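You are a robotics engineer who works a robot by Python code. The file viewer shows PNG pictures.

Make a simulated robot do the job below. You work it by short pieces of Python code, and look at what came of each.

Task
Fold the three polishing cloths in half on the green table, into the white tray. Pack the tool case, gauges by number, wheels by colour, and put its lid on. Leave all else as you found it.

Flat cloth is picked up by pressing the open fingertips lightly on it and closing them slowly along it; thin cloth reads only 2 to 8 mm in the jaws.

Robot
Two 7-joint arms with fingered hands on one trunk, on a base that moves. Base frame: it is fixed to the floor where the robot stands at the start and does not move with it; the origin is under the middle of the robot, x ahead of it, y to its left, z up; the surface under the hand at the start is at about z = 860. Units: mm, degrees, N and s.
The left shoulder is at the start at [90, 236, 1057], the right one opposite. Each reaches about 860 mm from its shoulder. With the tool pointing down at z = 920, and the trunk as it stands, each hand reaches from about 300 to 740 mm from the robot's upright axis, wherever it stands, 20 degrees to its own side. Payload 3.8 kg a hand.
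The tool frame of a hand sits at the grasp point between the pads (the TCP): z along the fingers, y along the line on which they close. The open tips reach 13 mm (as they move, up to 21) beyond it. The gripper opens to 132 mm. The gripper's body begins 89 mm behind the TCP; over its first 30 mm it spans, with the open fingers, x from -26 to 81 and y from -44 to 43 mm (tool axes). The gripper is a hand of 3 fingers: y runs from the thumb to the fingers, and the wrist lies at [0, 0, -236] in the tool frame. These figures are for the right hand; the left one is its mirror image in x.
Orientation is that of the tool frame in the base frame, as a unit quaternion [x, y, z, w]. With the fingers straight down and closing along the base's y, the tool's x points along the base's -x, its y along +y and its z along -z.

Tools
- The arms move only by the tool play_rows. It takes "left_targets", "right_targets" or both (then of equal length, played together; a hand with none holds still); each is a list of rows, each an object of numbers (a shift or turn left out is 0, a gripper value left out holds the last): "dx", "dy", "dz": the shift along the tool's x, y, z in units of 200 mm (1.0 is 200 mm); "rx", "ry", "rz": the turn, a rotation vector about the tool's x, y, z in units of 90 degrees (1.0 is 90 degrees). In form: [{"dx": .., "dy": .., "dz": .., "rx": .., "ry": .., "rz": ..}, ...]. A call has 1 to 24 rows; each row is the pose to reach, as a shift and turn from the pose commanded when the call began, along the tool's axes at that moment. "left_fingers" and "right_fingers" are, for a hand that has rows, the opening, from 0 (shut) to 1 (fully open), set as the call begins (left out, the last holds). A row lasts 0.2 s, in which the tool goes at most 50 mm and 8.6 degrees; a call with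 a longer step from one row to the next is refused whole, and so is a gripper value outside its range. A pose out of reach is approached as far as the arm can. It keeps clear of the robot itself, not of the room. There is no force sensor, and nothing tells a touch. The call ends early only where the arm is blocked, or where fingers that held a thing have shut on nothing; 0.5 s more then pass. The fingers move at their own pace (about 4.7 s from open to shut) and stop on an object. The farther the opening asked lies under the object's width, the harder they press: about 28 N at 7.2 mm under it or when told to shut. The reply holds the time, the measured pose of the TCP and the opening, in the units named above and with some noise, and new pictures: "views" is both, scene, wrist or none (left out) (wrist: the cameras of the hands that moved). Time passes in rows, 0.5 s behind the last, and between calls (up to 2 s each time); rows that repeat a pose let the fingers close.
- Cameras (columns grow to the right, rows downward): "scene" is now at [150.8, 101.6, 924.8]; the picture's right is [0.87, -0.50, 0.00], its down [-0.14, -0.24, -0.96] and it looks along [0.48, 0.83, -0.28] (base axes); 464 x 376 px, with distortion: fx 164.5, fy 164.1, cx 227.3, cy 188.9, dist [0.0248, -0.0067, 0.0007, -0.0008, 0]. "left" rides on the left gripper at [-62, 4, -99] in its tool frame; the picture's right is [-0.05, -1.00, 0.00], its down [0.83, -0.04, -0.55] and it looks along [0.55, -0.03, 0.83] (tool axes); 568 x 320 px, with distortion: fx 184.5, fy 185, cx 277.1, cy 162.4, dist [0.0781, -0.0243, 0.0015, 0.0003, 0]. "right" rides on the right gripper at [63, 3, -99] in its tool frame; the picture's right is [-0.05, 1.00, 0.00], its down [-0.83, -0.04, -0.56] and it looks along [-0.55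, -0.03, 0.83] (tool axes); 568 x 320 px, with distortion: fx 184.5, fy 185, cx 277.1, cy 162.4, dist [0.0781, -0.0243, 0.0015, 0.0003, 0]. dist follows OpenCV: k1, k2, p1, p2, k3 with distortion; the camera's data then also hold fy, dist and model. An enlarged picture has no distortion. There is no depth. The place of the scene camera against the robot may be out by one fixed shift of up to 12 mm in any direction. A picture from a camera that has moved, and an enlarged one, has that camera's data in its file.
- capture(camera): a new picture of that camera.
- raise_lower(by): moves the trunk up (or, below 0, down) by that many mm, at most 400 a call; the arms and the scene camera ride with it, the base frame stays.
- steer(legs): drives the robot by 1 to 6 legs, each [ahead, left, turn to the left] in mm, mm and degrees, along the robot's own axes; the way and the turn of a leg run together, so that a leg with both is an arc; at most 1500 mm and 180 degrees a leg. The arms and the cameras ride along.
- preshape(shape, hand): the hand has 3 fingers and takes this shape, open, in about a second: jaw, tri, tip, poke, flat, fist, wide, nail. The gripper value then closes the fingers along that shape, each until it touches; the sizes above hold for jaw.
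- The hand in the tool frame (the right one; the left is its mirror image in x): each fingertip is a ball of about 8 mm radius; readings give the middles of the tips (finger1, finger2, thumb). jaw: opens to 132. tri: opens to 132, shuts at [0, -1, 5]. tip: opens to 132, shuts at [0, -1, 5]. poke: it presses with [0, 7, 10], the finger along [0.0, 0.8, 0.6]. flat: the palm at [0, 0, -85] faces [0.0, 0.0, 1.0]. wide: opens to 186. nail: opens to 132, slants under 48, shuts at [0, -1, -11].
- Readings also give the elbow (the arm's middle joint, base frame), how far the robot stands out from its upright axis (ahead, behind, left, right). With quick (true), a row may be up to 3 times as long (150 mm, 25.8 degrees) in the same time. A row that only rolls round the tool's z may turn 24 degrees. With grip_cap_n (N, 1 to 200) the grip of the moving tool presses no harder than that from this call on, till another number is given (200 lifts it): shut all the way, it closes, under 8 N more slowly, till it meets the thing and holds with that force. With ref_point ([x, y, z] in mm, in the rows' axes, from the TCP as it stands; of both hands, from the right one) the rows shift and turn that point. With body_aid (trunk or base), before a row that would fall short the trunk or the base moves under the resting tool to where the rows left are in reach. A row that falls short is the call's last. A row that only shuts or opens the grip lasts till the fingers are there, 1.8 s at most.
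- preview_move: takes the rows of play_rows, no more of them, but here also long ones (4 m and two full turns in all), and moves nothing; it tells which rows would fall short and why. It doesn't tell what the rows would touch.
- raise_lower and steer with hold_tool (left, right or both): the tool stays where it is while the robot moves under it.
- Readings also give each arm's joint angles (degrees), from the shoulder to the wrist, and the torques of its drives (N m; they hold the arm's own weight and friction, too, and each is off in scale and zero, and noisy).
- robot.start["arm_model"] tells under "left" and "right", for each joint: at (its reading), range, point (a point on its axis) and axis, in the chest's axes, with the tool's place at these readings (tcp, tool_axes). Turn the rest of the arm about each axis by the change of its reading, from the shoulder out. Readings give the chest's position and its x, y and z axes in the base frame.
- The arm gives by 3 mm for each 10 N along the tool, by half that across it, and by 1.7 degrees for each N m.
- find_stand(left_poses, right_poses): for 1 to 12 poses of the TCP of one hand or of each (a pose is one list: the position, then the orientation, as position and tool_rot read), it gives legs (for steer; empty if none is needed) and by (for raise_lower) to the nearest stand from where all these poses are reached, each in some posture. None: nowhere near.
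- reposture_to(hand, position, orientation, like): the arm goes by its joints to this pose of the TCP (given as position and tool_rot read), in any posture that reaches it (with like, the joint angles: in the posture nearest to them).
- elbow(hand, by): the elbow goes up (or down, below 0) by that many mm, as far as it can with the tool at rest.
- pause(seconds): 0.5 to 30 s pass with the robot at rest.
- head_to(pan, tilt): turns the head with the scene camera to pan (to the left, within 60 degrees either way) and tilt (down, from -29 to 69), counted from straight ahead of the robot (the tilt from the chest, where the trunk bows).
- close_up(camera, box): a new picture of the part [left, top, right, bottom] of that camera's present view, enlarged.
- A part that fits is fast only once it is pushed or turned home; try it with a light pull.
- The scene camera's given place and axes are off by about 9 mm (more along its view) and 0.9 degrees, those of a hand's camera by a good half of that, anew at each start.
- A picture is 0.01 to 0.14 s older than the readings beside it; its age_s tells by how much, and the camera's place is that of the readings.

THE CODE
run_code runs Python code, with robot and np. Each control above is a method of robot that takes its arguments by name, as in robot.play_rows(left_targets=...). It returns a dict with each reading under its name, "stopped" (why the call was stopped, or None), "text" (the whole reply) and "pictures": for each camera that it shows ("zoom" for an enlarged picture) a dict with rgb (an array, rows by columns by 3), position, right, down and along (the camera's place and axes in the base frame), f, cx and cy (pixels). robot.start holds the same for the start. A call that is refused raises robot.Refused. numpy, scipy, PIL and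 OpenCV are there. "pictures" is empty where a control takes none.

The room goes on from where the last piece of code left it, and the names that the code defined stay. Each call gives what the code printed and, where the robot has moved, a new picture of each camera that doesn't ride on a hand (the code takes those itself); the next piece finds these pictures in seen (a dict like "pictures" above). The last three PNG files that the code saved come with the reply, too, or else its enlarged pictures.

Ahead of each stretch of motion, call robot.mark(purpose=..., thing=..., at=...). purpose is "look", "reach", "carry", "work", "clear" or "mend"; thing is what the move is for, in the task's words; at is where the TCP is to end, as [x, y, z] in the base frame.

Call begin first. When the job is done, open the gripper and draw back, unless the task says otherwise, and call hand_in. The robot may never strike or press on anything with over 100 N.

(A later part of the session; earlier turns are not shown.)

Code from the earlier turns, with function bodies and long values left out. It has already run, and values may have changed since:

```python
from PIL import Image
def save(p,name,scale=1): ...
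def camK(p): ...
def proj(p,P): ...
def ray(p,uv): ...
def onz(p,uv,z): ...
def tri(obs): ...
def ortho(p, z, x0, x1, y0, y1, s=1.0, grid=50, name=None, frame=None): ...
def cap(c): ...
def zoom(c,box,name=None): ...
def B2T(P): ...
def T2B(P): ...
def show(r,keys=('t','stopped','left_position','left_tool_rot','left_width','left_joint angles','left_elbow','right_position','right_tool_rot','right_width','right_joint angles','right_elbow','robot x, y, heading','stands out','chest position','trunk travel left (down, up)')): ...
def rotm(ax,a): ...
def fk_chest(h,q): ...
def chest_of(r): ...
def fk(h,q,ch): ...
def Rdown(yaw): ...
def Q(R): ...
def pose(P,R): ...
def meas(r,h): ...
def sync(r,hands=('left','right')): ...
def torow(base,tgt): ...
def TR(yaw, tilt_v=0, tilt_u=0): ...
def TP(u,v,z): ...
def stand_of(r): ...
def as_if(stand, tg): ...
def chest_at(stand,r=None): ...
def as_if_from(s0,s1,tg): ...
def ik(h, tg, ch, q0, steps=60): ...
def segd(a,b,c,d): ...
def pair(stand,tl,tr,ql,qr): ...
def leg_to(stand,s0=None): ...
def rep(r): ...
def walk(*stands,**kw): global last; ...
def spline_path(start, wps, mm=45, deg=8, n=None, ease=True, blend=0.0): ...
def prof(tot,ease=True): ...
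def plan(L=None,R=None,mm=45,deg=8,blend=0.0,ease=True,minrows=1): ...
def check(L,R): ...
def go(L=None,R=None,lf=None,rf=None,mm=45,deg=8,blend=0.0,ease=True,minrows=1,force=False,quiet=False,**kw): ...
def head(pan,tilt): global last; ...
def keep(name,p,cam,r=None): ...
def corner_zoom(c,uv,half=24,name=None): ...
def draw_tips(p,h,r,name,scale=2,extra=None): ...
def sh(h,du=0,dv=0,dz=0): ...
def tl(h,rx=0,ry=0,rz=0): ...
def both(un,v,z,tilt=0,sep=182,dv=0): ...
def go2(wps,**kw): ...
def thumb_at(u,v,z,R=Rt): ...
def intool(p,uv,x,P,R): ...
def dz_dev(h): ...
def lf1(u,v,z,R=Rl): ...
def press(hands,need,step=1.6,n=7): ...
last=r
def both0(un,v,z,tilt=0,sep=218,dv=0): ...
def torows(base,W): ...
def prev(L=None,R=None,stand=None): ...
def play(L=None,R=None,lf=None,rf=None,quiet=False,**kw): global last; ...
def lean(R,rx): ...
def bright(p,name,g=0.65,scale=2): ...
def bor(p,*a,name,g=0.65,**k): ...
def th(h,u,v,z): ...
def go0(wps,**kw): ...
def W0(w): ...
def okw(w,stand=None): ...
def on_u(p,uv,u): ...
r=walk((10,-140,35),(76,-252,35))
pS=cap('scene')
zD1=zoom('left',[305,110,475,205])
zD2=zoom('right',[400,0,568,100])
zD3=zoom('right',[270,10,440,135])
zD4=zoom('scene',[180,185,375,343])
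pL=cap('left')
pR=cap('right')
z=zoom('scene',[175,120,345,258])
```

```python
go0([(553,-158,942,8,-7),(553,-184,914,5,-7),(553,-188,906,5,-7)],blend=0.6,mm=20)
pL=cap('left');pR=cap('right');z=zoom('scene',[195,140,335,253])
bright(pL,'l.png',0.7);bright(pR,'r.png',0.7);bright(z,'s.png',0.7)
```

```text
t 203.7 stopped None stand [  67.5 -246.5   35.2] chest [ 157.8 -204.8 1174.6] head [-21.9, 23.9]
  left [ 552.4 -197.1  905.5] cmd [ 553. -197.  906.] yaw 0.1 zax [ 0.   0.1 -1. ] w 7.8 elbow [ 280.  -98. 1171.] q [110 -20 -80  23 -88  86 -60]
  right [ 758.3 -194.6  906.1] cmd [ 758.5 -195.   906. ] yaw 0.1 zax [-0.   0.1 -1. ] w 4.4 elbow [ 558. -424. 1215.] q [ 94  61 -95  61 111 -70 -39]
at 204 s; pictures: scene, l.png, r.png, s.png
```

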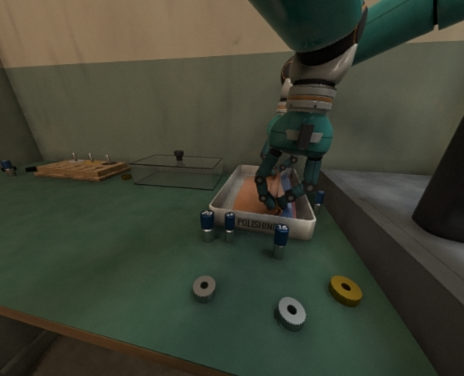

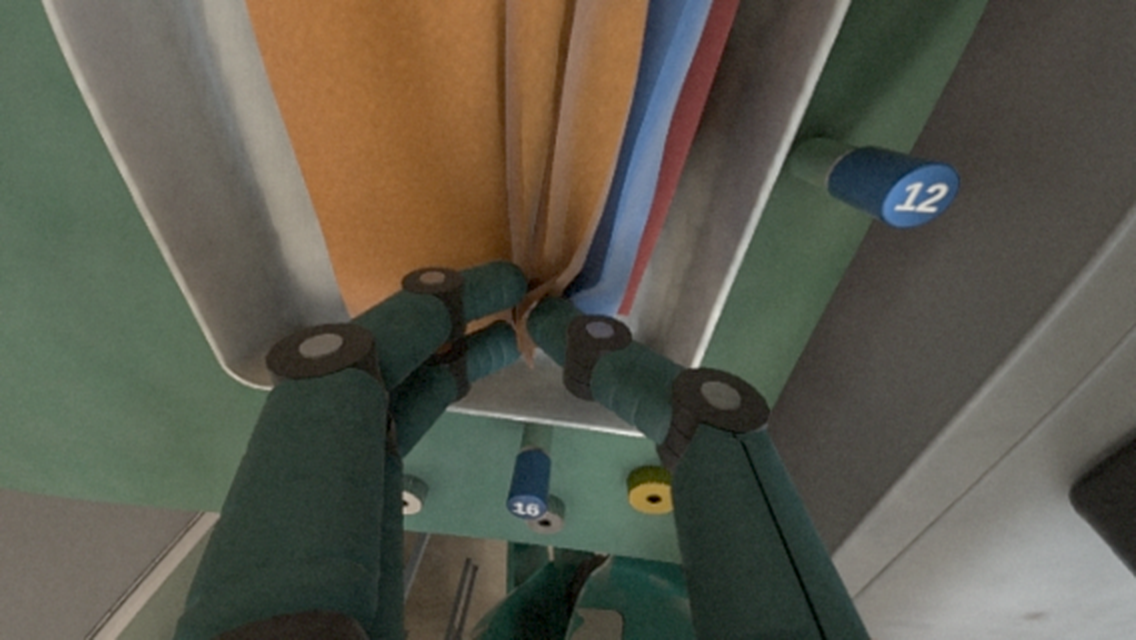

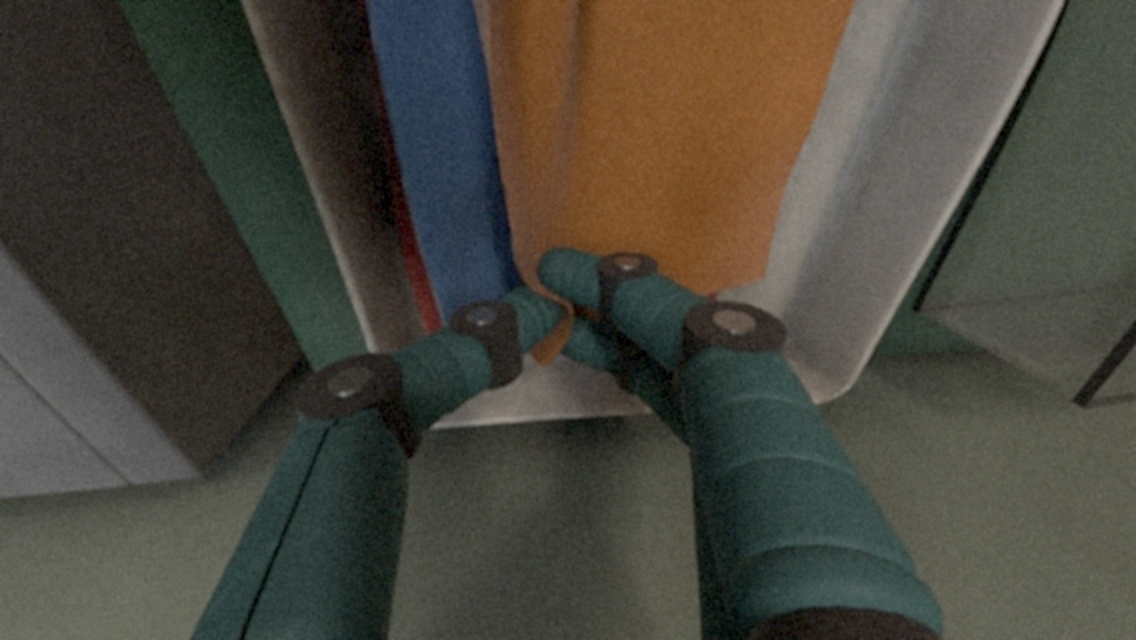

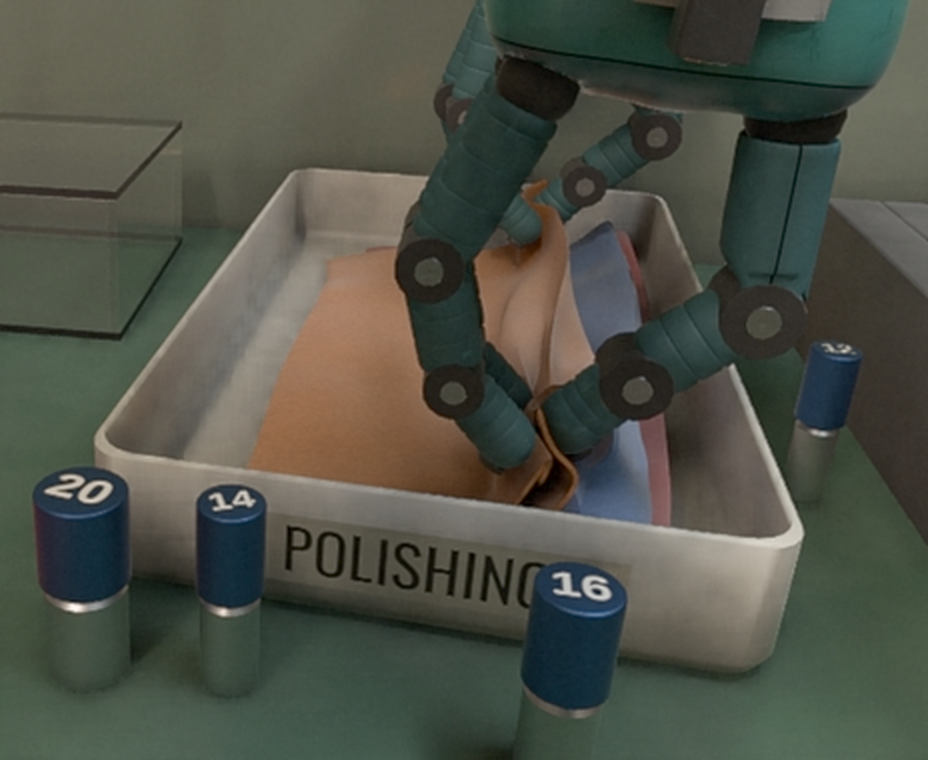

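```python
z1=zoom('right',[300,90,440,170]);bright(z1,'a.png',0.7)
z2=zoom('left',[130,110,340,228]);bright(z2,'b.png',0.7)
z3=zoom('scene',[225,165,305,230]);bright(z3,'c.png',0.6)
print(B2T(onz(pR,[(382,139)],874)[0]),B2T(onz(pL,[(175,160),(125,0)],874)[0]))
print(last['left_fingertips'],last['right_fingertips'])
```

```text
[ 769.4 -106.3  874. ] [ 521.5 -105.4  874. ]
[[-11.5, 18.3, 4.1], [12.0, 19.6, 3.9], [-0.3, 1.0, 0.9]] [[11.7, 5.0, 4.9], [-11.3, 9.0, 2.4], [-0.7, -5.3, 0.6]]
at 204 s; pictures: a.png, b.png, c.png
```

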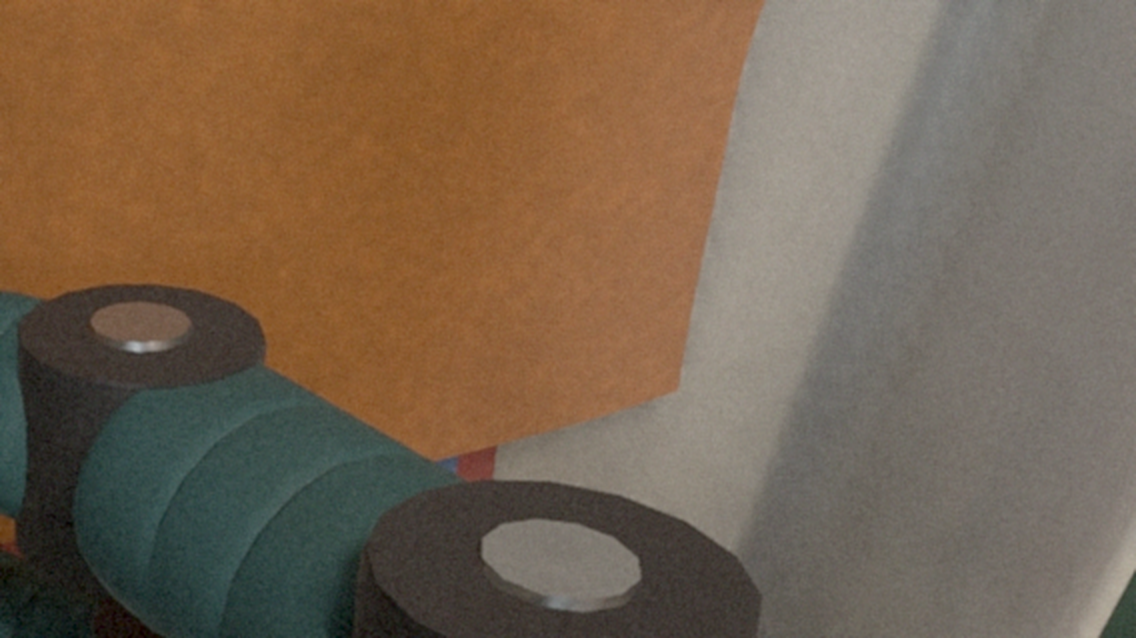

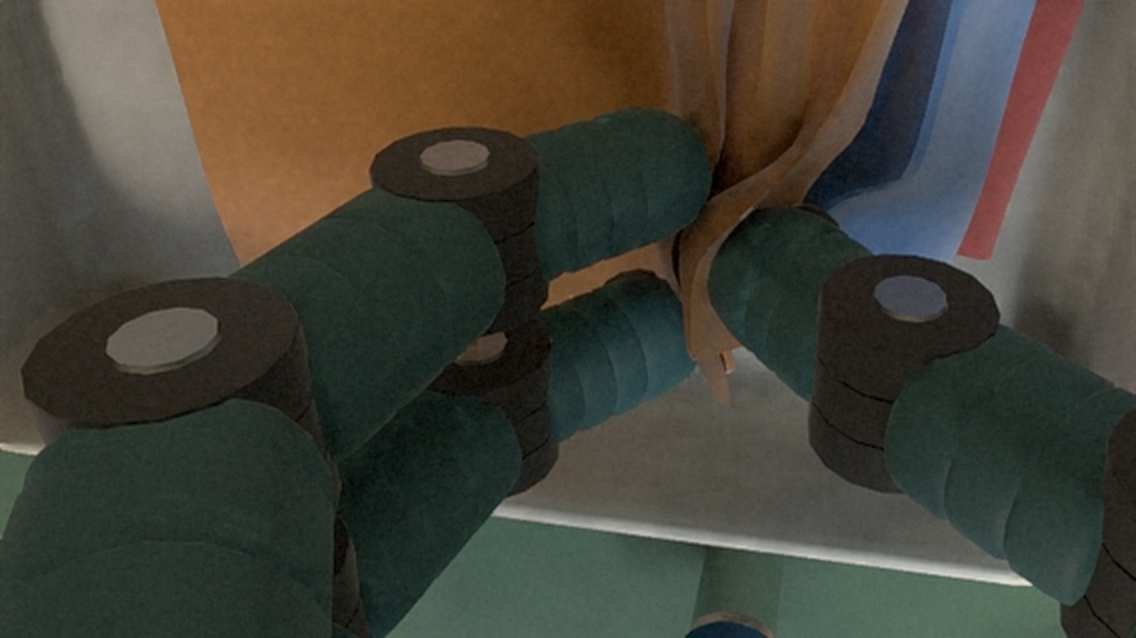

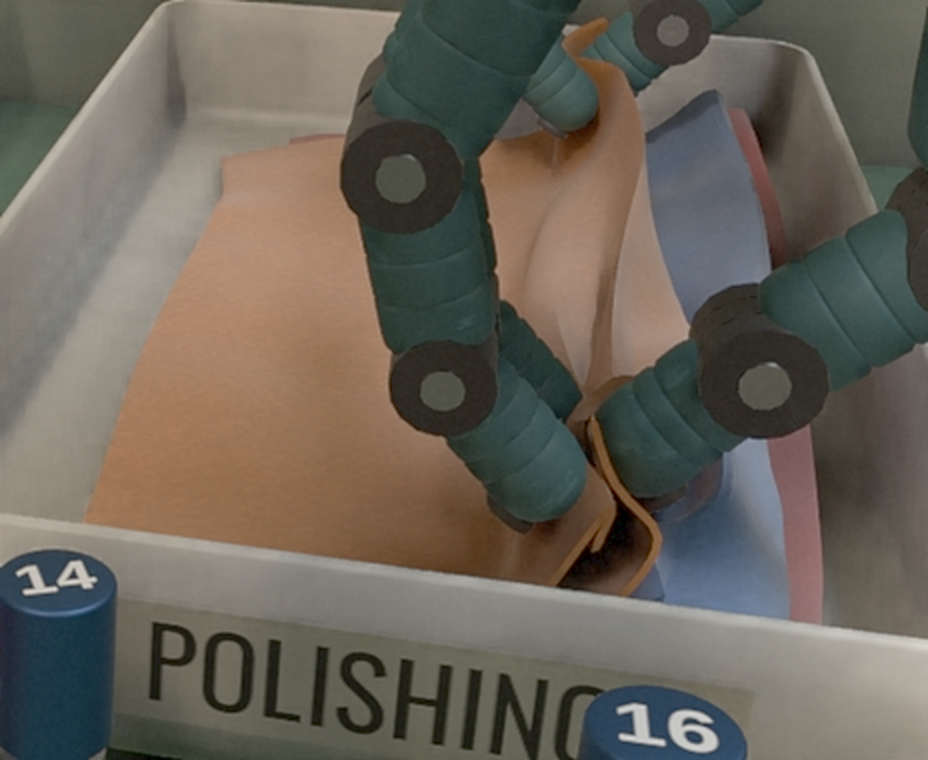

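```python
go0([(553,-204,904,5,-7)],mm=8)
zq=zoom('scene',[225,165,305,230]);bright(zq,'c.png',0.6)
robot.mark(purpose='clear',thing='orange polishing cloth',at=[float(x) for x in TP(553,-210,990)])
rows=[(553,-205,905,5,-7),(553,-207,908,5,-7),(553,-210,914,5,-7),(553,-213,922,5,-7),(553,-214,934,5,-7),(553,-212,952,6,-7),(553,-206,974,7,-7),(553,-200,990,8,-7),(553,-198,995,8,-7)]
WW=[W0(w) for w in rows]
print(check([w[0] for w in WW],[w[1] for w in WW]))
play([w[0] for w in WW],[w[1] for w in WW],0.19,0.19)
pL=cap('left');pR=cap('right');z=zoom('scene',[205,150,325,247])
bright(pL,'l.png',0.7);bright(pR,'r.png',0.7);bright(z,'s.png',0.7)
```

```text
t 204.9 stopped None stand [  67.6 -246.4   35.2] chest [ 158.4 -204.3 1173.6] head [-21.9, 23.9]
  left [ 550.4 -212.1  903.9] cmd [ 553. -213.  904.] yaw 0.1 zax [ 0.   0.1 -1. ] w 7.8 elbow [ 276. -119. 1173.] q [114 -24 -91  19 -74  84 -62]
  right [ 758.  -210.6  903.8] cmd [ 758.5 -211.   904. ] yaw 0.2 zax [-0.   0.1 -1. ] w 4.4 elbow [ 558. -439. 1216.] q [ 93  64 -95  64 110 -70 -40]
(False, ['left hand would fall short: row 2, 3, 4, 5, 6, 7, 8, 9 (row 2: joint 2 at its end (1 is at the shoulder); short by 4.0 mm and 0.0 degrees; another posture of the arm reaches the last pose; with body_aid the robot looks for a place from which the rows are in reach)'])
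!! None ['left hand out of reach, approached as far as the arm can: row 2 (row 2: joint 2 at its end (1 is at the shoulder); short by 4.0 mm and 0.0 degrees)']
t 205.8 stopped None stand [  67.6 -246.4   35.2] chest [ 158.4 -204.2 1173.7] head [-21.9, 23.9]
  left [ 550.9 -212.8  905.3] cmd [ 550.9 -212.8  905.3] yaw 0.1 zax [ 0.   0.1 -1. ] w 24.4 elbow [ 275. -123. 1172.] q [114 -24 -90  17 -74  84 -62]
  right [ 758.7 -213.5  907.7] cmd [ 758.7 -213.5  907.7] yaw 0.1 zax [-0.   0.1 -1. ] w 25.5 elbow [ 557. -442. 1218.] q [ 93  65 -95  64 110 -70 -40]
at 206 s; pictures: scene, l.png, r.png, s.png
```

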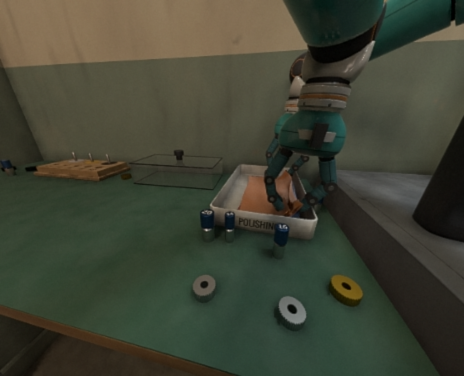

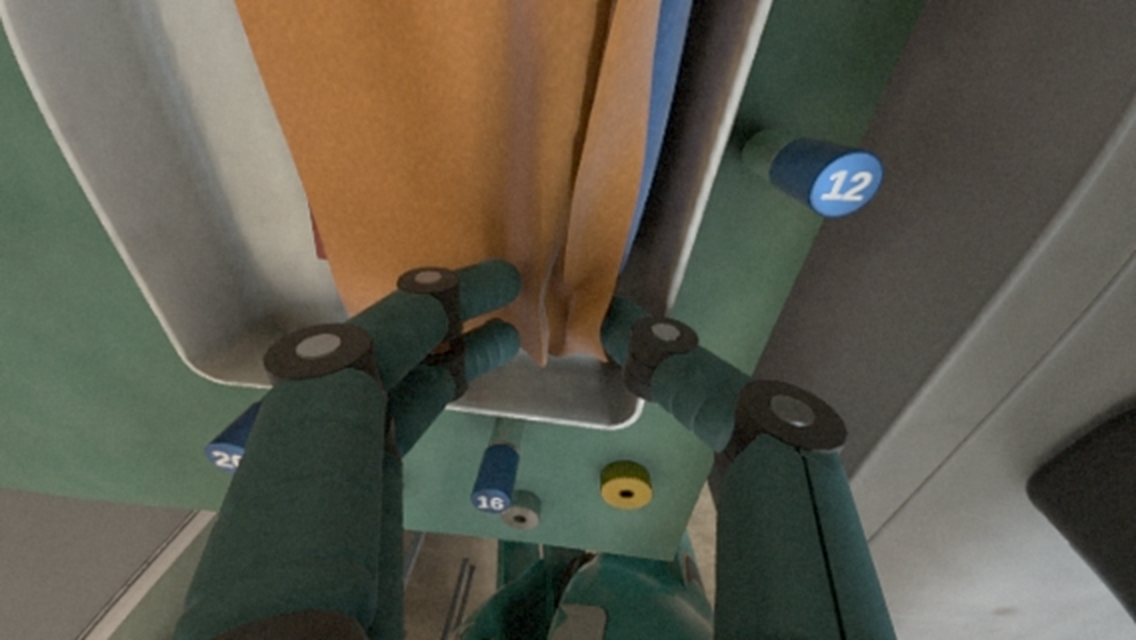

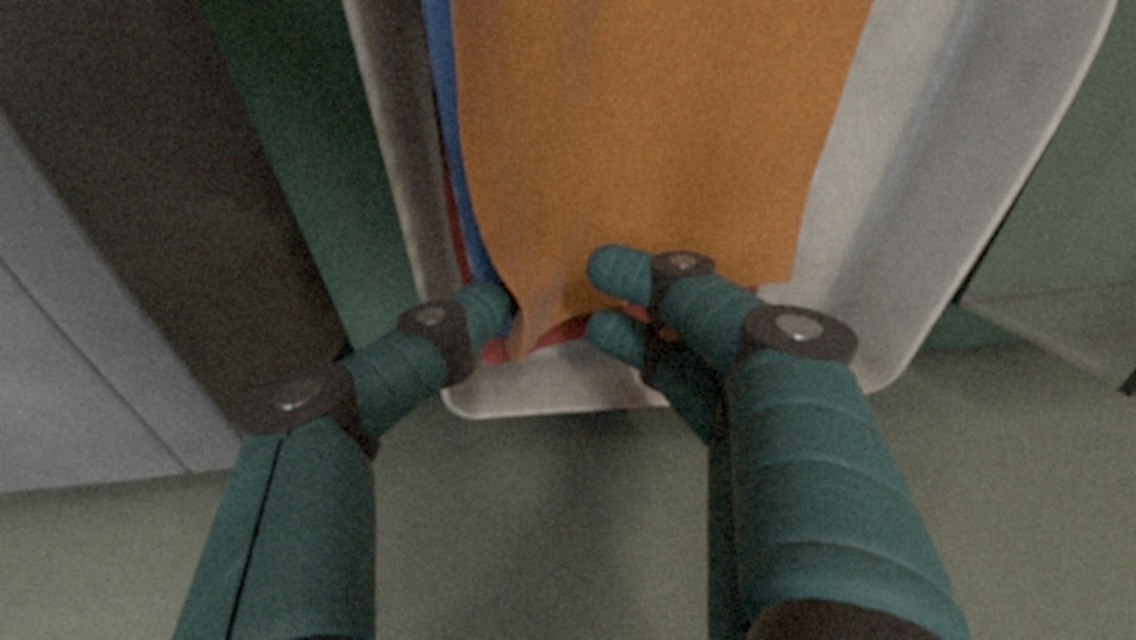

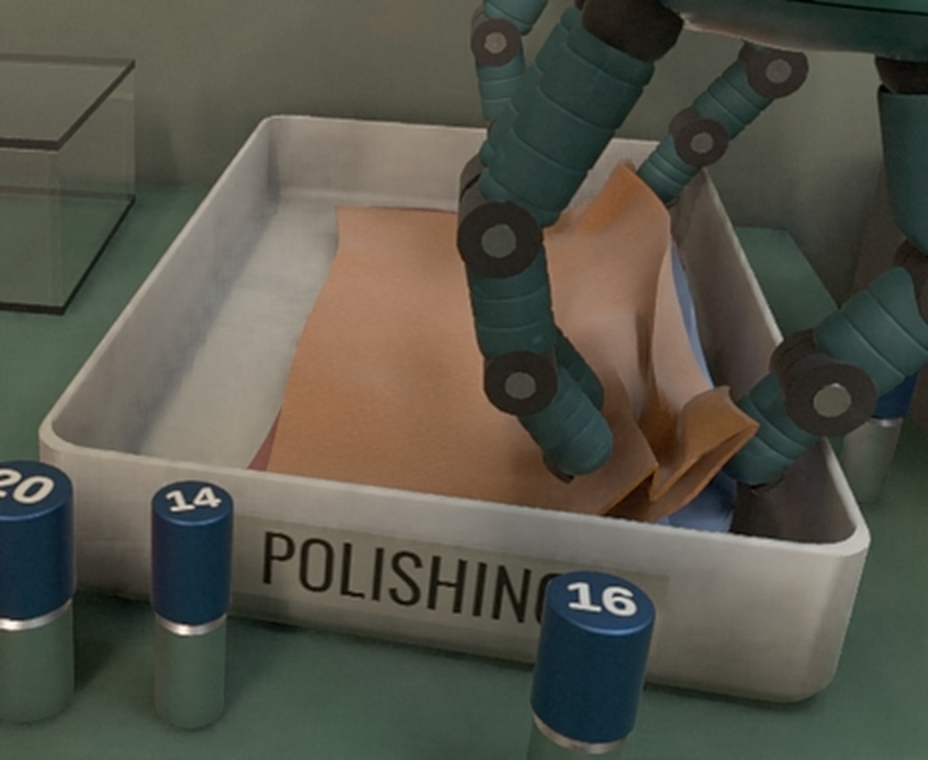

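```python
L=[(TP(546,-213,925),TR(0,tilt_u=5)),(TP(538,-208,960),TR(0,tilt_u=7)),(TP(530,-195,995),TR(0,tilt_u=8))]
R=[(TP(758,-217,925),TR(0,tilt_u=5)),(TP(756,-215,960),TR(0,tilt_u=7)),(TP(750,-200,995),TR(0,tilt_u=8))]
go(L=L,R=R,mm=25,blend=0.5)
pL=cap('left');pR=cap('right');z=zoom('scene',[205,150,325,247])
bright(pL,'l.png',0.7);bright(pR,'r.png',0.7);bright(z,'s.png',0.7)
```

```text
t 207.3 stopped None stand [  67.5 -246.5   35.2] chest [ 158.1 -205.1 1174.8] head [-21.9, 23.9]
  left [ 529.5 -195.2  995. ] cmd [ 530. -195.  995.] yaw 0.0 zax [ 0.   0.1 -1. ] w 24.1 elbow [ 281.  -60. 1250.] q [122  -8 -87  44 -72  88 -50]
  right [ 749.6 -200.2  995.6] cmd [ 750. -200.  995.] yaw -0.3 zax [-0.   0.1 -1. ] w 25.5 elbow [ 550. -454. 1256.] q [100  68 -92  67 112 -77 -38]
at 207 s; pictures: scene, l.png, r.png, s.png
```

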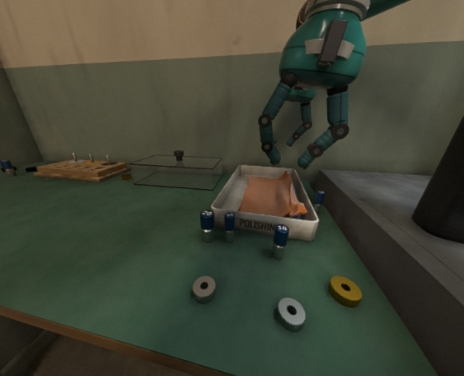

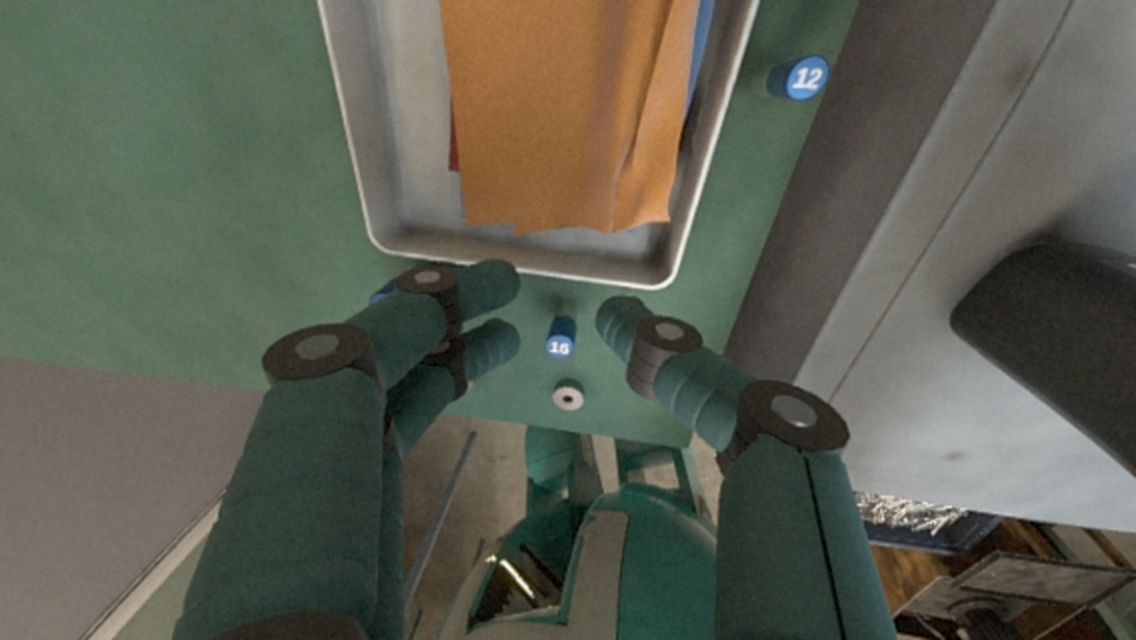

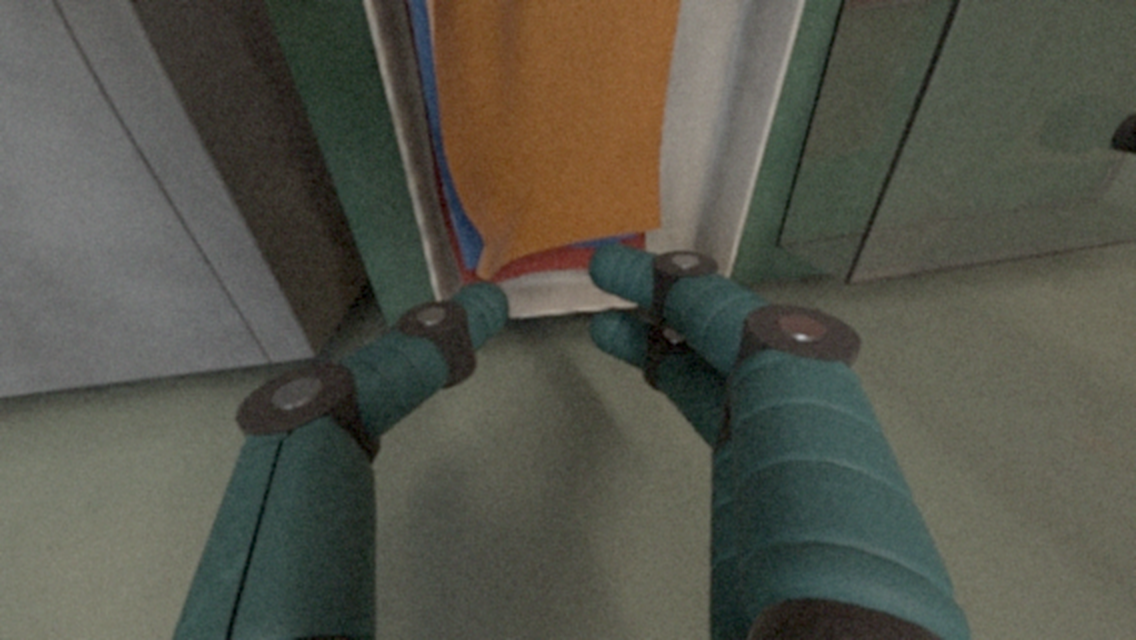

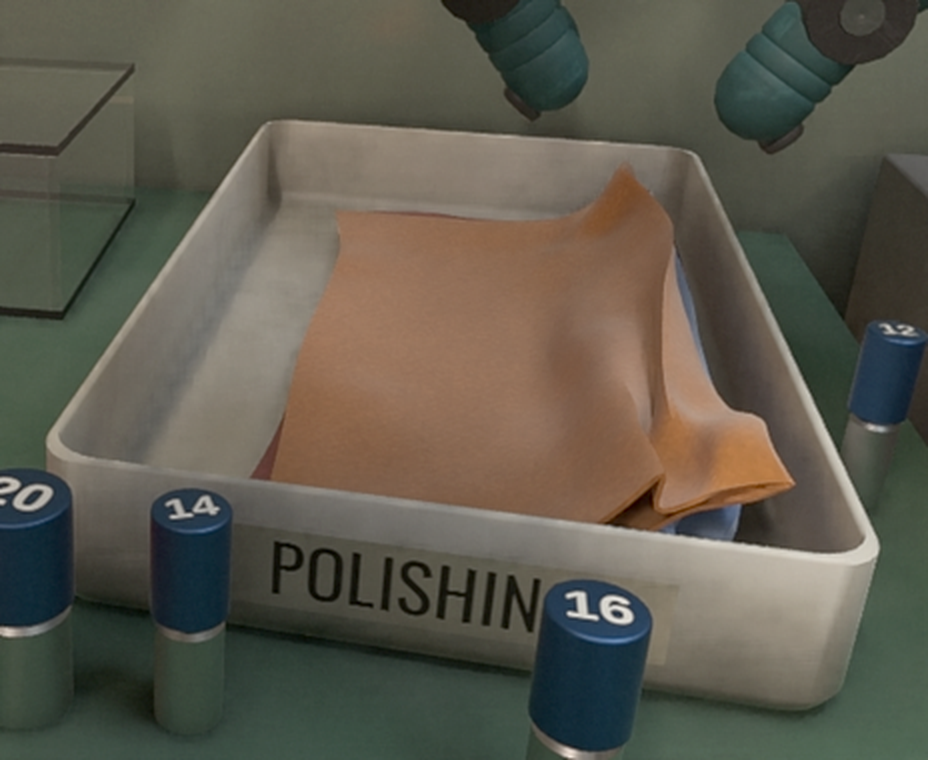

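```python
zl=zoom('left',[190,20,400,140]);zr=zoom('right',[190,50,380,157])
bright(zl,'a.png',0.8);bright(zr,'b.png',0.7)
I1=bor(pL,876,490,680,-270,-70,3,50,name='t1.png');I2=bor(pR,876,640,830,-270,-70,3,50,name='t2.png')
I=Image.new('RGB',(1200,570));I.paste(I1,(0,0));I.paste(I2,(600,0));I.save('c.png')
keep('LE',pL,'left');keep('RE',pR,'right');keep('zSE',z,'scene');keep('zlE',zl,'left');keep('zrE',zr,'right')
```

```text
at 207 s; pictures: t1.png, t2.png, c.png
```

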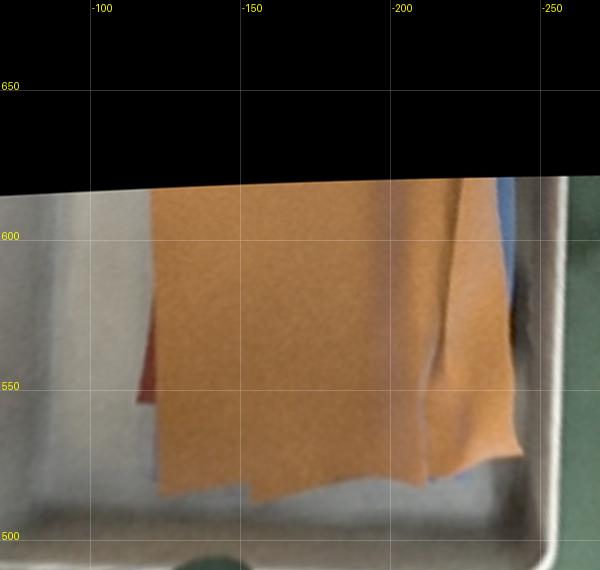

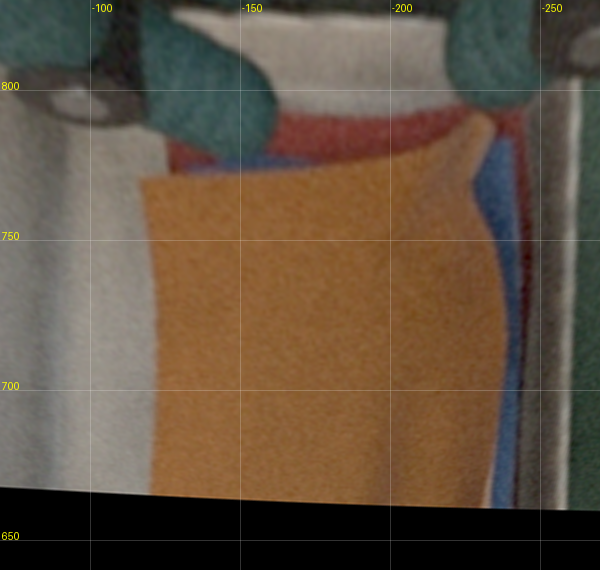

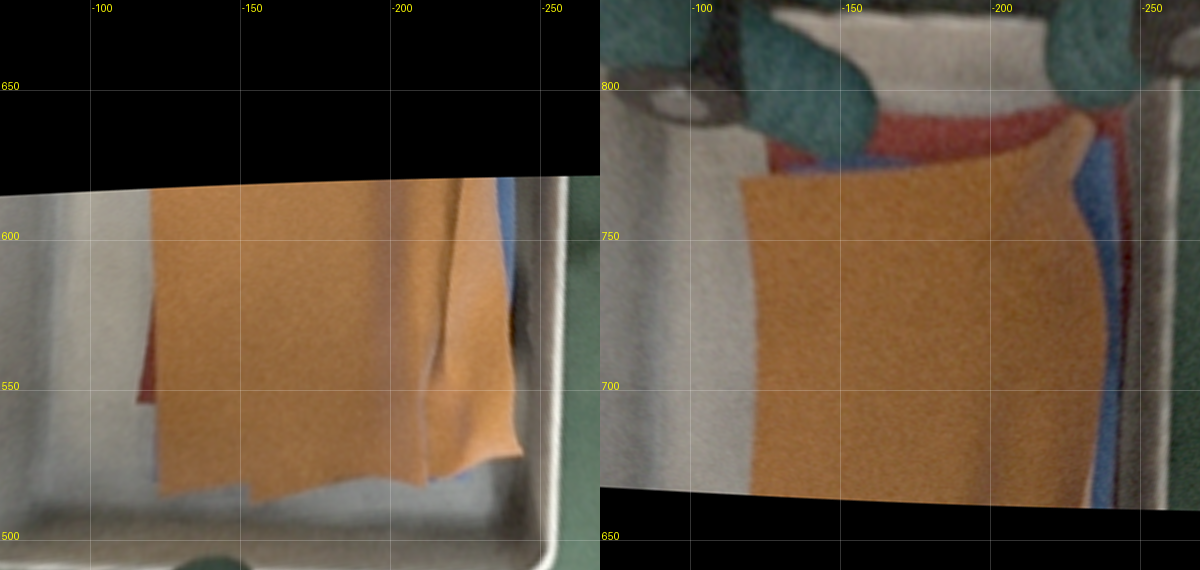

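```python
def T(obs): 
    X,e=tri(obs);return B2T(X).round(1),e
print(z['rgb'].shape, zl['rgb'].shape)
sc=z['rgb'].shape[1]/928
S=lambda x,y:(z,(x*sc,y*sc))
Lp=lambda x,y:(pL,(x/2-.25,y/2-.25)); Rp=lambda x,y:(pR,(x/2-.25,y/2-.25))
print('g16',T([S(597,604),Lp(559,348)]),'g12',T([S(897,330),Lp(807,78)]))
print('rim near right',T([S(868,550),Lp(667,286)]),'rim near left',T([S(54,447),Lp(376,246)]))
print('peak',T([S(660,475),Lp(612,231)]),'flap',T([S(793,486),Lp(668,221)]))
print('far ridge',T([S(627,166),Rp(483,279)]),'far corner',T([S(337,212),Rp(660,228)]))
Image.open('a.png').save('a2.png');Image.open('b.png').save('b2.png')
zz=zoom('scene',[270,185,320,225]);bright(zz,'c.png',0.7)
```

```text
(380, 464, 3) (319, 568, 3)
g16 (array([ 460.3, -188.7,  917.5]), [1.4, 1.4]) g12 (array([ 595.4, -270.5,  917.2]), [2.3, 2.3])
rim near right (array([ 503.8, -243.5,  908.2]), [1.5, 1.5]) rim near left (array([506.6, -76.7, 905.4]), [2.9, 2.9])
peak (array([ 529.7, -209.3,  904.6]), [2.7, 2.7]) flap (array([ 536.4, -237.3,  902.1]), [1.7, 1.7])
far ridge (array([ 781.5, -225.2,  898.5]), [4.2, 4.2]) far corner (array([ 773. , -111.5,  871.6]), [3.0, 3.0])
at 207 s; pictures: a2.png, b2.png, c.png
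```

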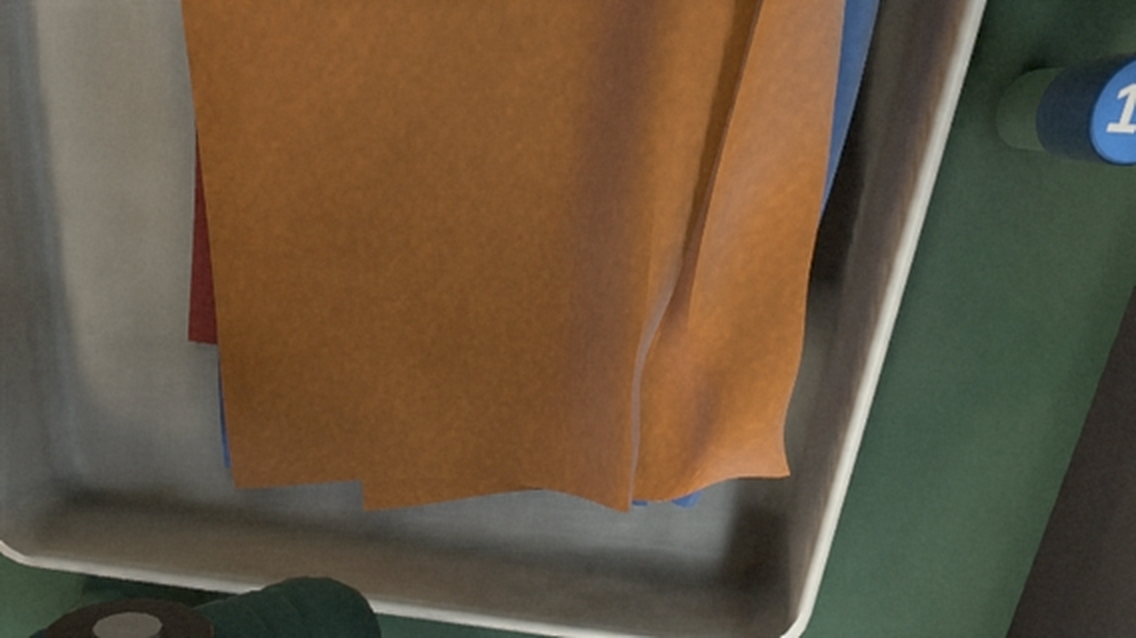

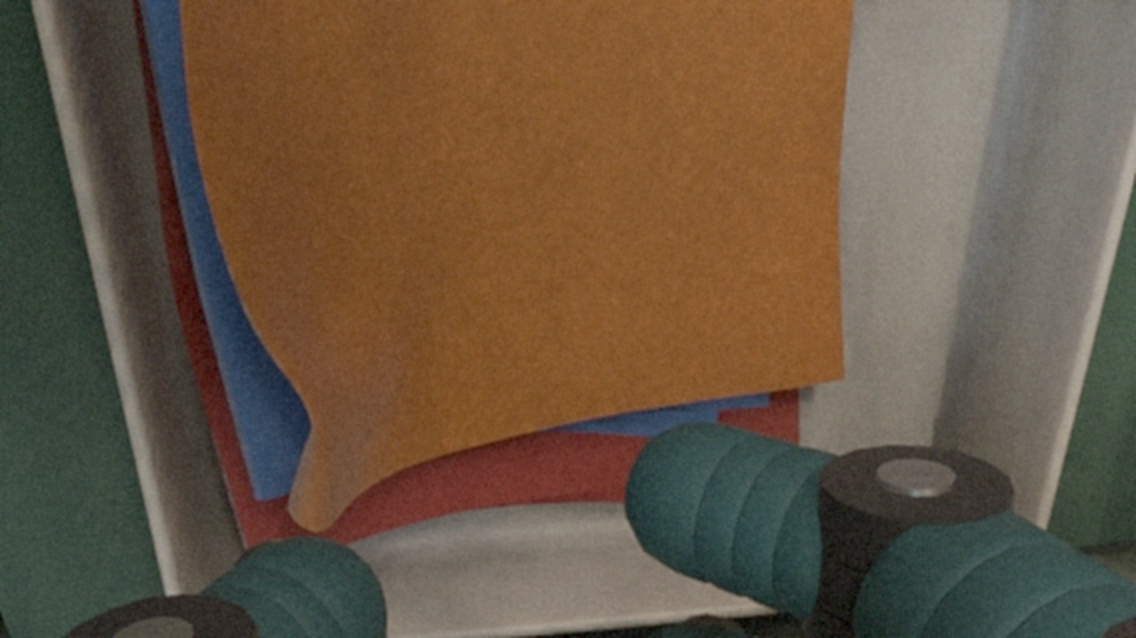

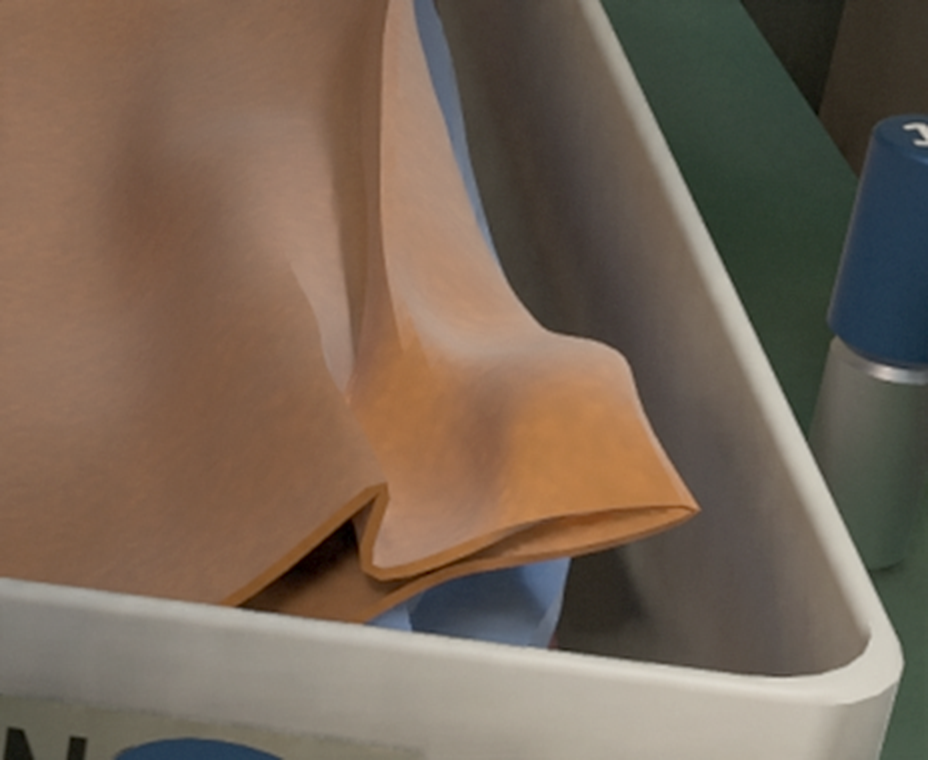

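```python
robot.mark(purpose='work',thing='orange polishing cloth (smooth the fold)',at=[float(x) for x in TP(541,-214,895)])
RL=TR(0,tilt_u=-6);RR=TR(0,tilt_u=0)
L=[(TP(541,-172,930),RL),(TP(541,-172,896),RL)]
R=[(TP(766,-182,930),RR),(TP(766,-182,897),RR)]
print(check([L[0],L[1],(TP(541,-214,895),RL)],[R[0],R[1],(TP(766,-222,895),RR)]))
go(L=L,R=R,lf=0.0,rf=0.0,mm=22,blend=0.6,grip_cap_n=10)
print(last['left_fingertips'],last['right_fingertips'])
zz=zoom('scene',[235,160,325,233]);bright(zz,'c.png',0.7)
```

```text
(True, ['every row is in reach'])
t 209.1 stopped None stand [  67.6 -246.4   35.2] chest [ 158.1 -205.1 1174.9] head [-21.9, 23.9]
  left [ 540.8 -172.1  895.4] cmd [ 541. -172.  896.] yaw -0.1 zax [ 0.  -0.1 -1. ] w 0.0 elbow [ 285.   -3. 1185.] q [107  -3 -88  47 -74  75 -56]
  right [ 766.1 -182.2  896.8] cmd [ 766. -182.  897.] yaw -0.1 zax [ 0.  0. -1.] w 0.0 elbow [ 557. -385. 1203.] q [ 94  54 -96  52 109 -74 -40]
[[-12.9, 5.0, 5.3], [12.5, 5.1, 4.9], [-0.3, -3.6, 4.2]] [[12.8, 3.6, 5.6], [-12.5, 6.3, 4.2], [0.3, -4.1, 3.0]]
at 209 s; pictures: scene, c.png
```

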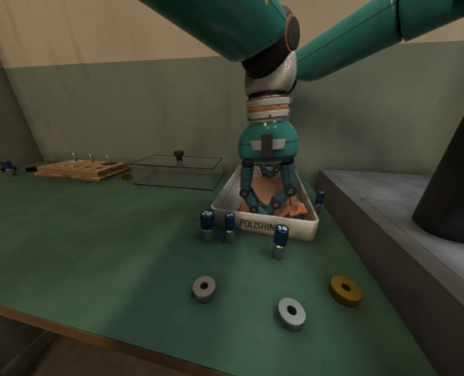

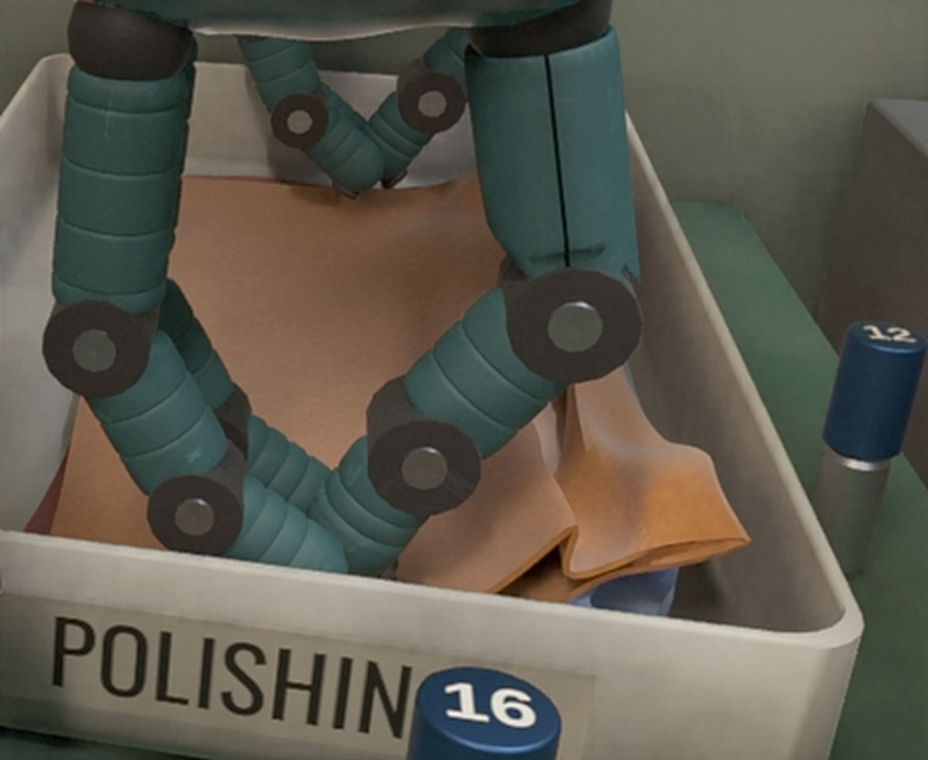

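```python
go(L=[(TP(541,-212,896),RL)],R=[(TP(766,-220,896),RR)],mm=12)
pL=cap('left');pR=cap('right')
zz=zoom('scene',[235,160,325,233]);bright(zz,'c.png',0.7);bright(pL,'l.png',0.7);bright(pR,'r.png',0.7)
```

```text
t 212.6 stopped None stand [  67.6 -246.4   35.2] chest [ 158.  -205.  1174.8] head [-21.9, 23.9]
  left [ 540.5 -213.1  895.5] cmd [ 541. -212.  896.] yaw -0.1 zax [ 0.  -0.1 -1. ] w 0.0 elbow [ 286.  -39. 1181.] q [109 -10 -87  42 -74  76 -55]
  right [ 765.7 -219.6  896.7] cmd [ 766. -220.  896.] yaw -0.1 zax [ 0.  0. -1.] w 0.0 elbow [ 558. -422. 1210.] q [ 93  61 -96  59 108 -73 -40]
at 213 s; pictures: scene, c.png, l.png, r.png
```

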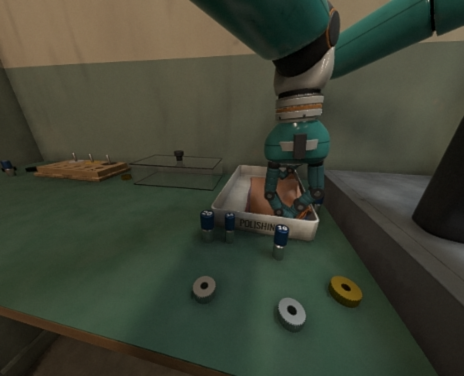

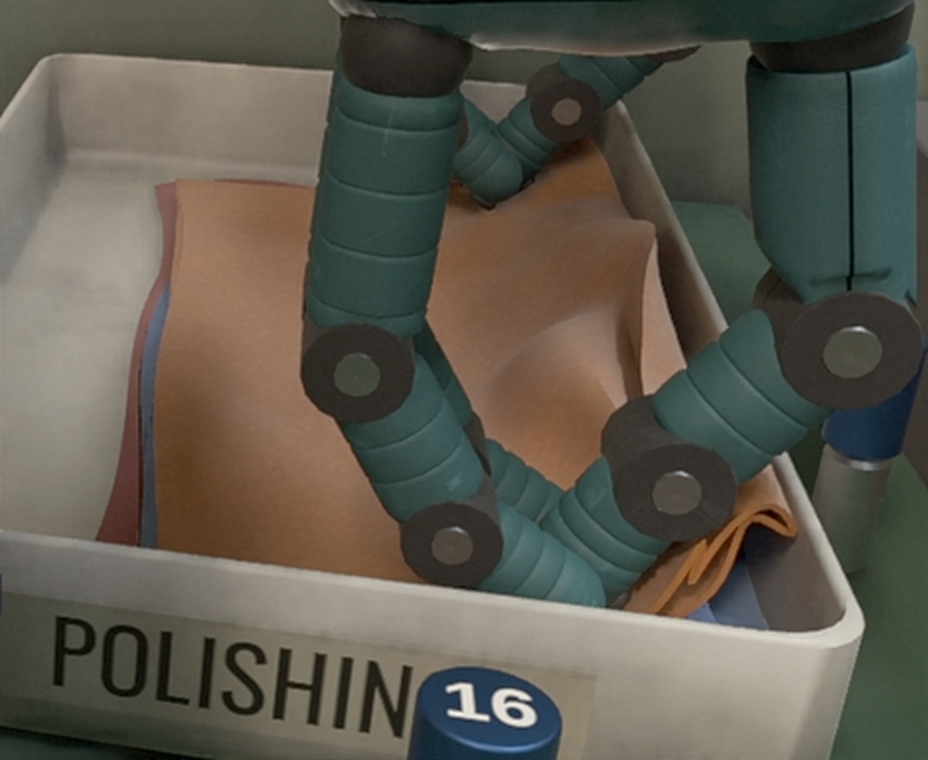

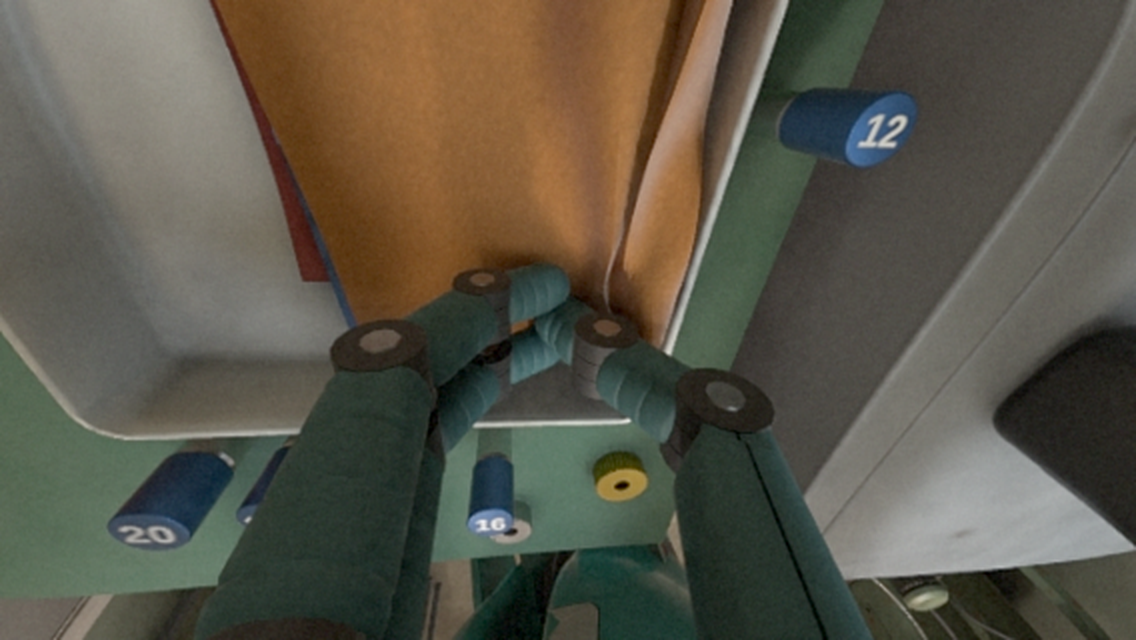

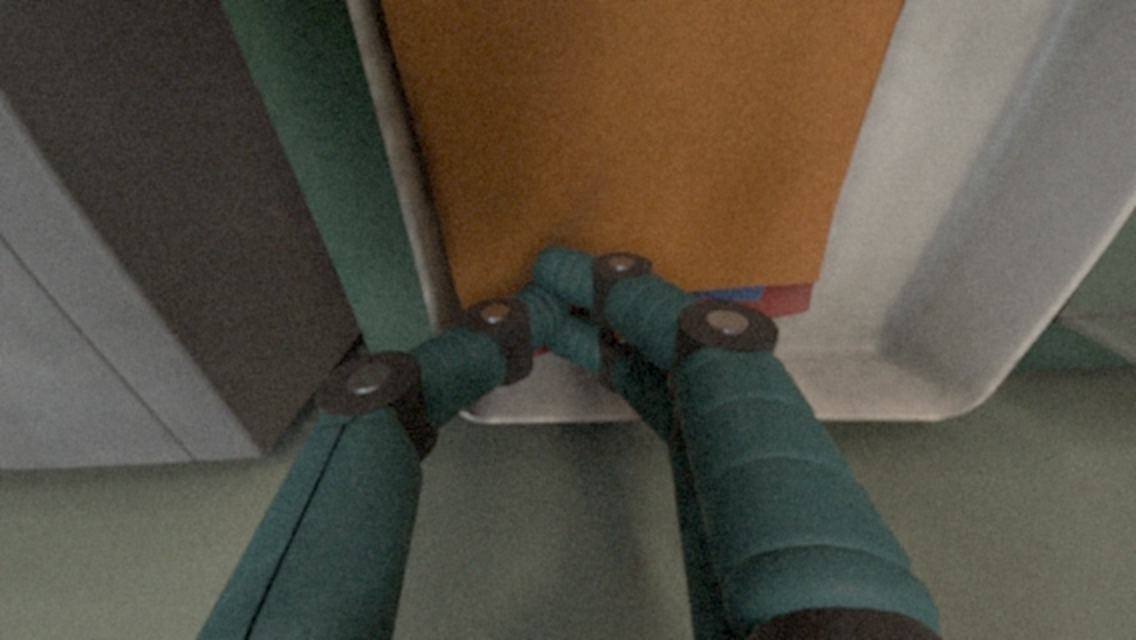

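```python
robot.mark(purpose='clear',thing='orange polishing cloth',at=[float(x) for x in TP(520,-175,1000)])
go(L=[(TP(541,-211,925),RL),(TP(525,-175,1000),TR(0))],R=[(TP(766,-219,925),RR),(TP(735,-190,1000),RR)],mm=30,blend=0.5)
pL=cap('left');pR=cap('right')
zz=zoom('scene',[225,158,325,239]);bright(zz,'c.png',0.7)
I1=bor(pL,876,490,680,-270,-70,3,50,name='t1.png');I2=bor(pR,876,640,830,-270,-70,3,50,name='t2.png')
I=Image.new('RGB',(1200,570));I.paste(I1,(0,0));I.paste(I2,(600,0));I.save('a.png')
zl=zoom('left',[210,20,420,140]);bright(zl,'b.png',0.8);bright(zz,'c.png',0.7)
```

```text
t 214.1 stopped None stand [  67.6 -246.4   35.2] chest [ 158.1 -204.8 1174.8] head [-21.9, 23.9]
  left [ 524.3 -175.   999.7] cmd [ 525. -175. 1000.] yaw 0.0 zax [ 0. -0. -1.] w 0.0 elbow [ 279.   -3. 1255.] q [119   1 -84  54 -71  84 -49]
  right [ 734.9 -190.1 1000.7] cmd [ 735. -190. 1000.] yaw -0.1 zax [-0.  0. -1.] w 0.0 elbow [ 550. -425. 1263.] q [103  64 -94  66 109 -83 -33]
at 214 s; pictures: scene, a.png, b.png, c.png
```

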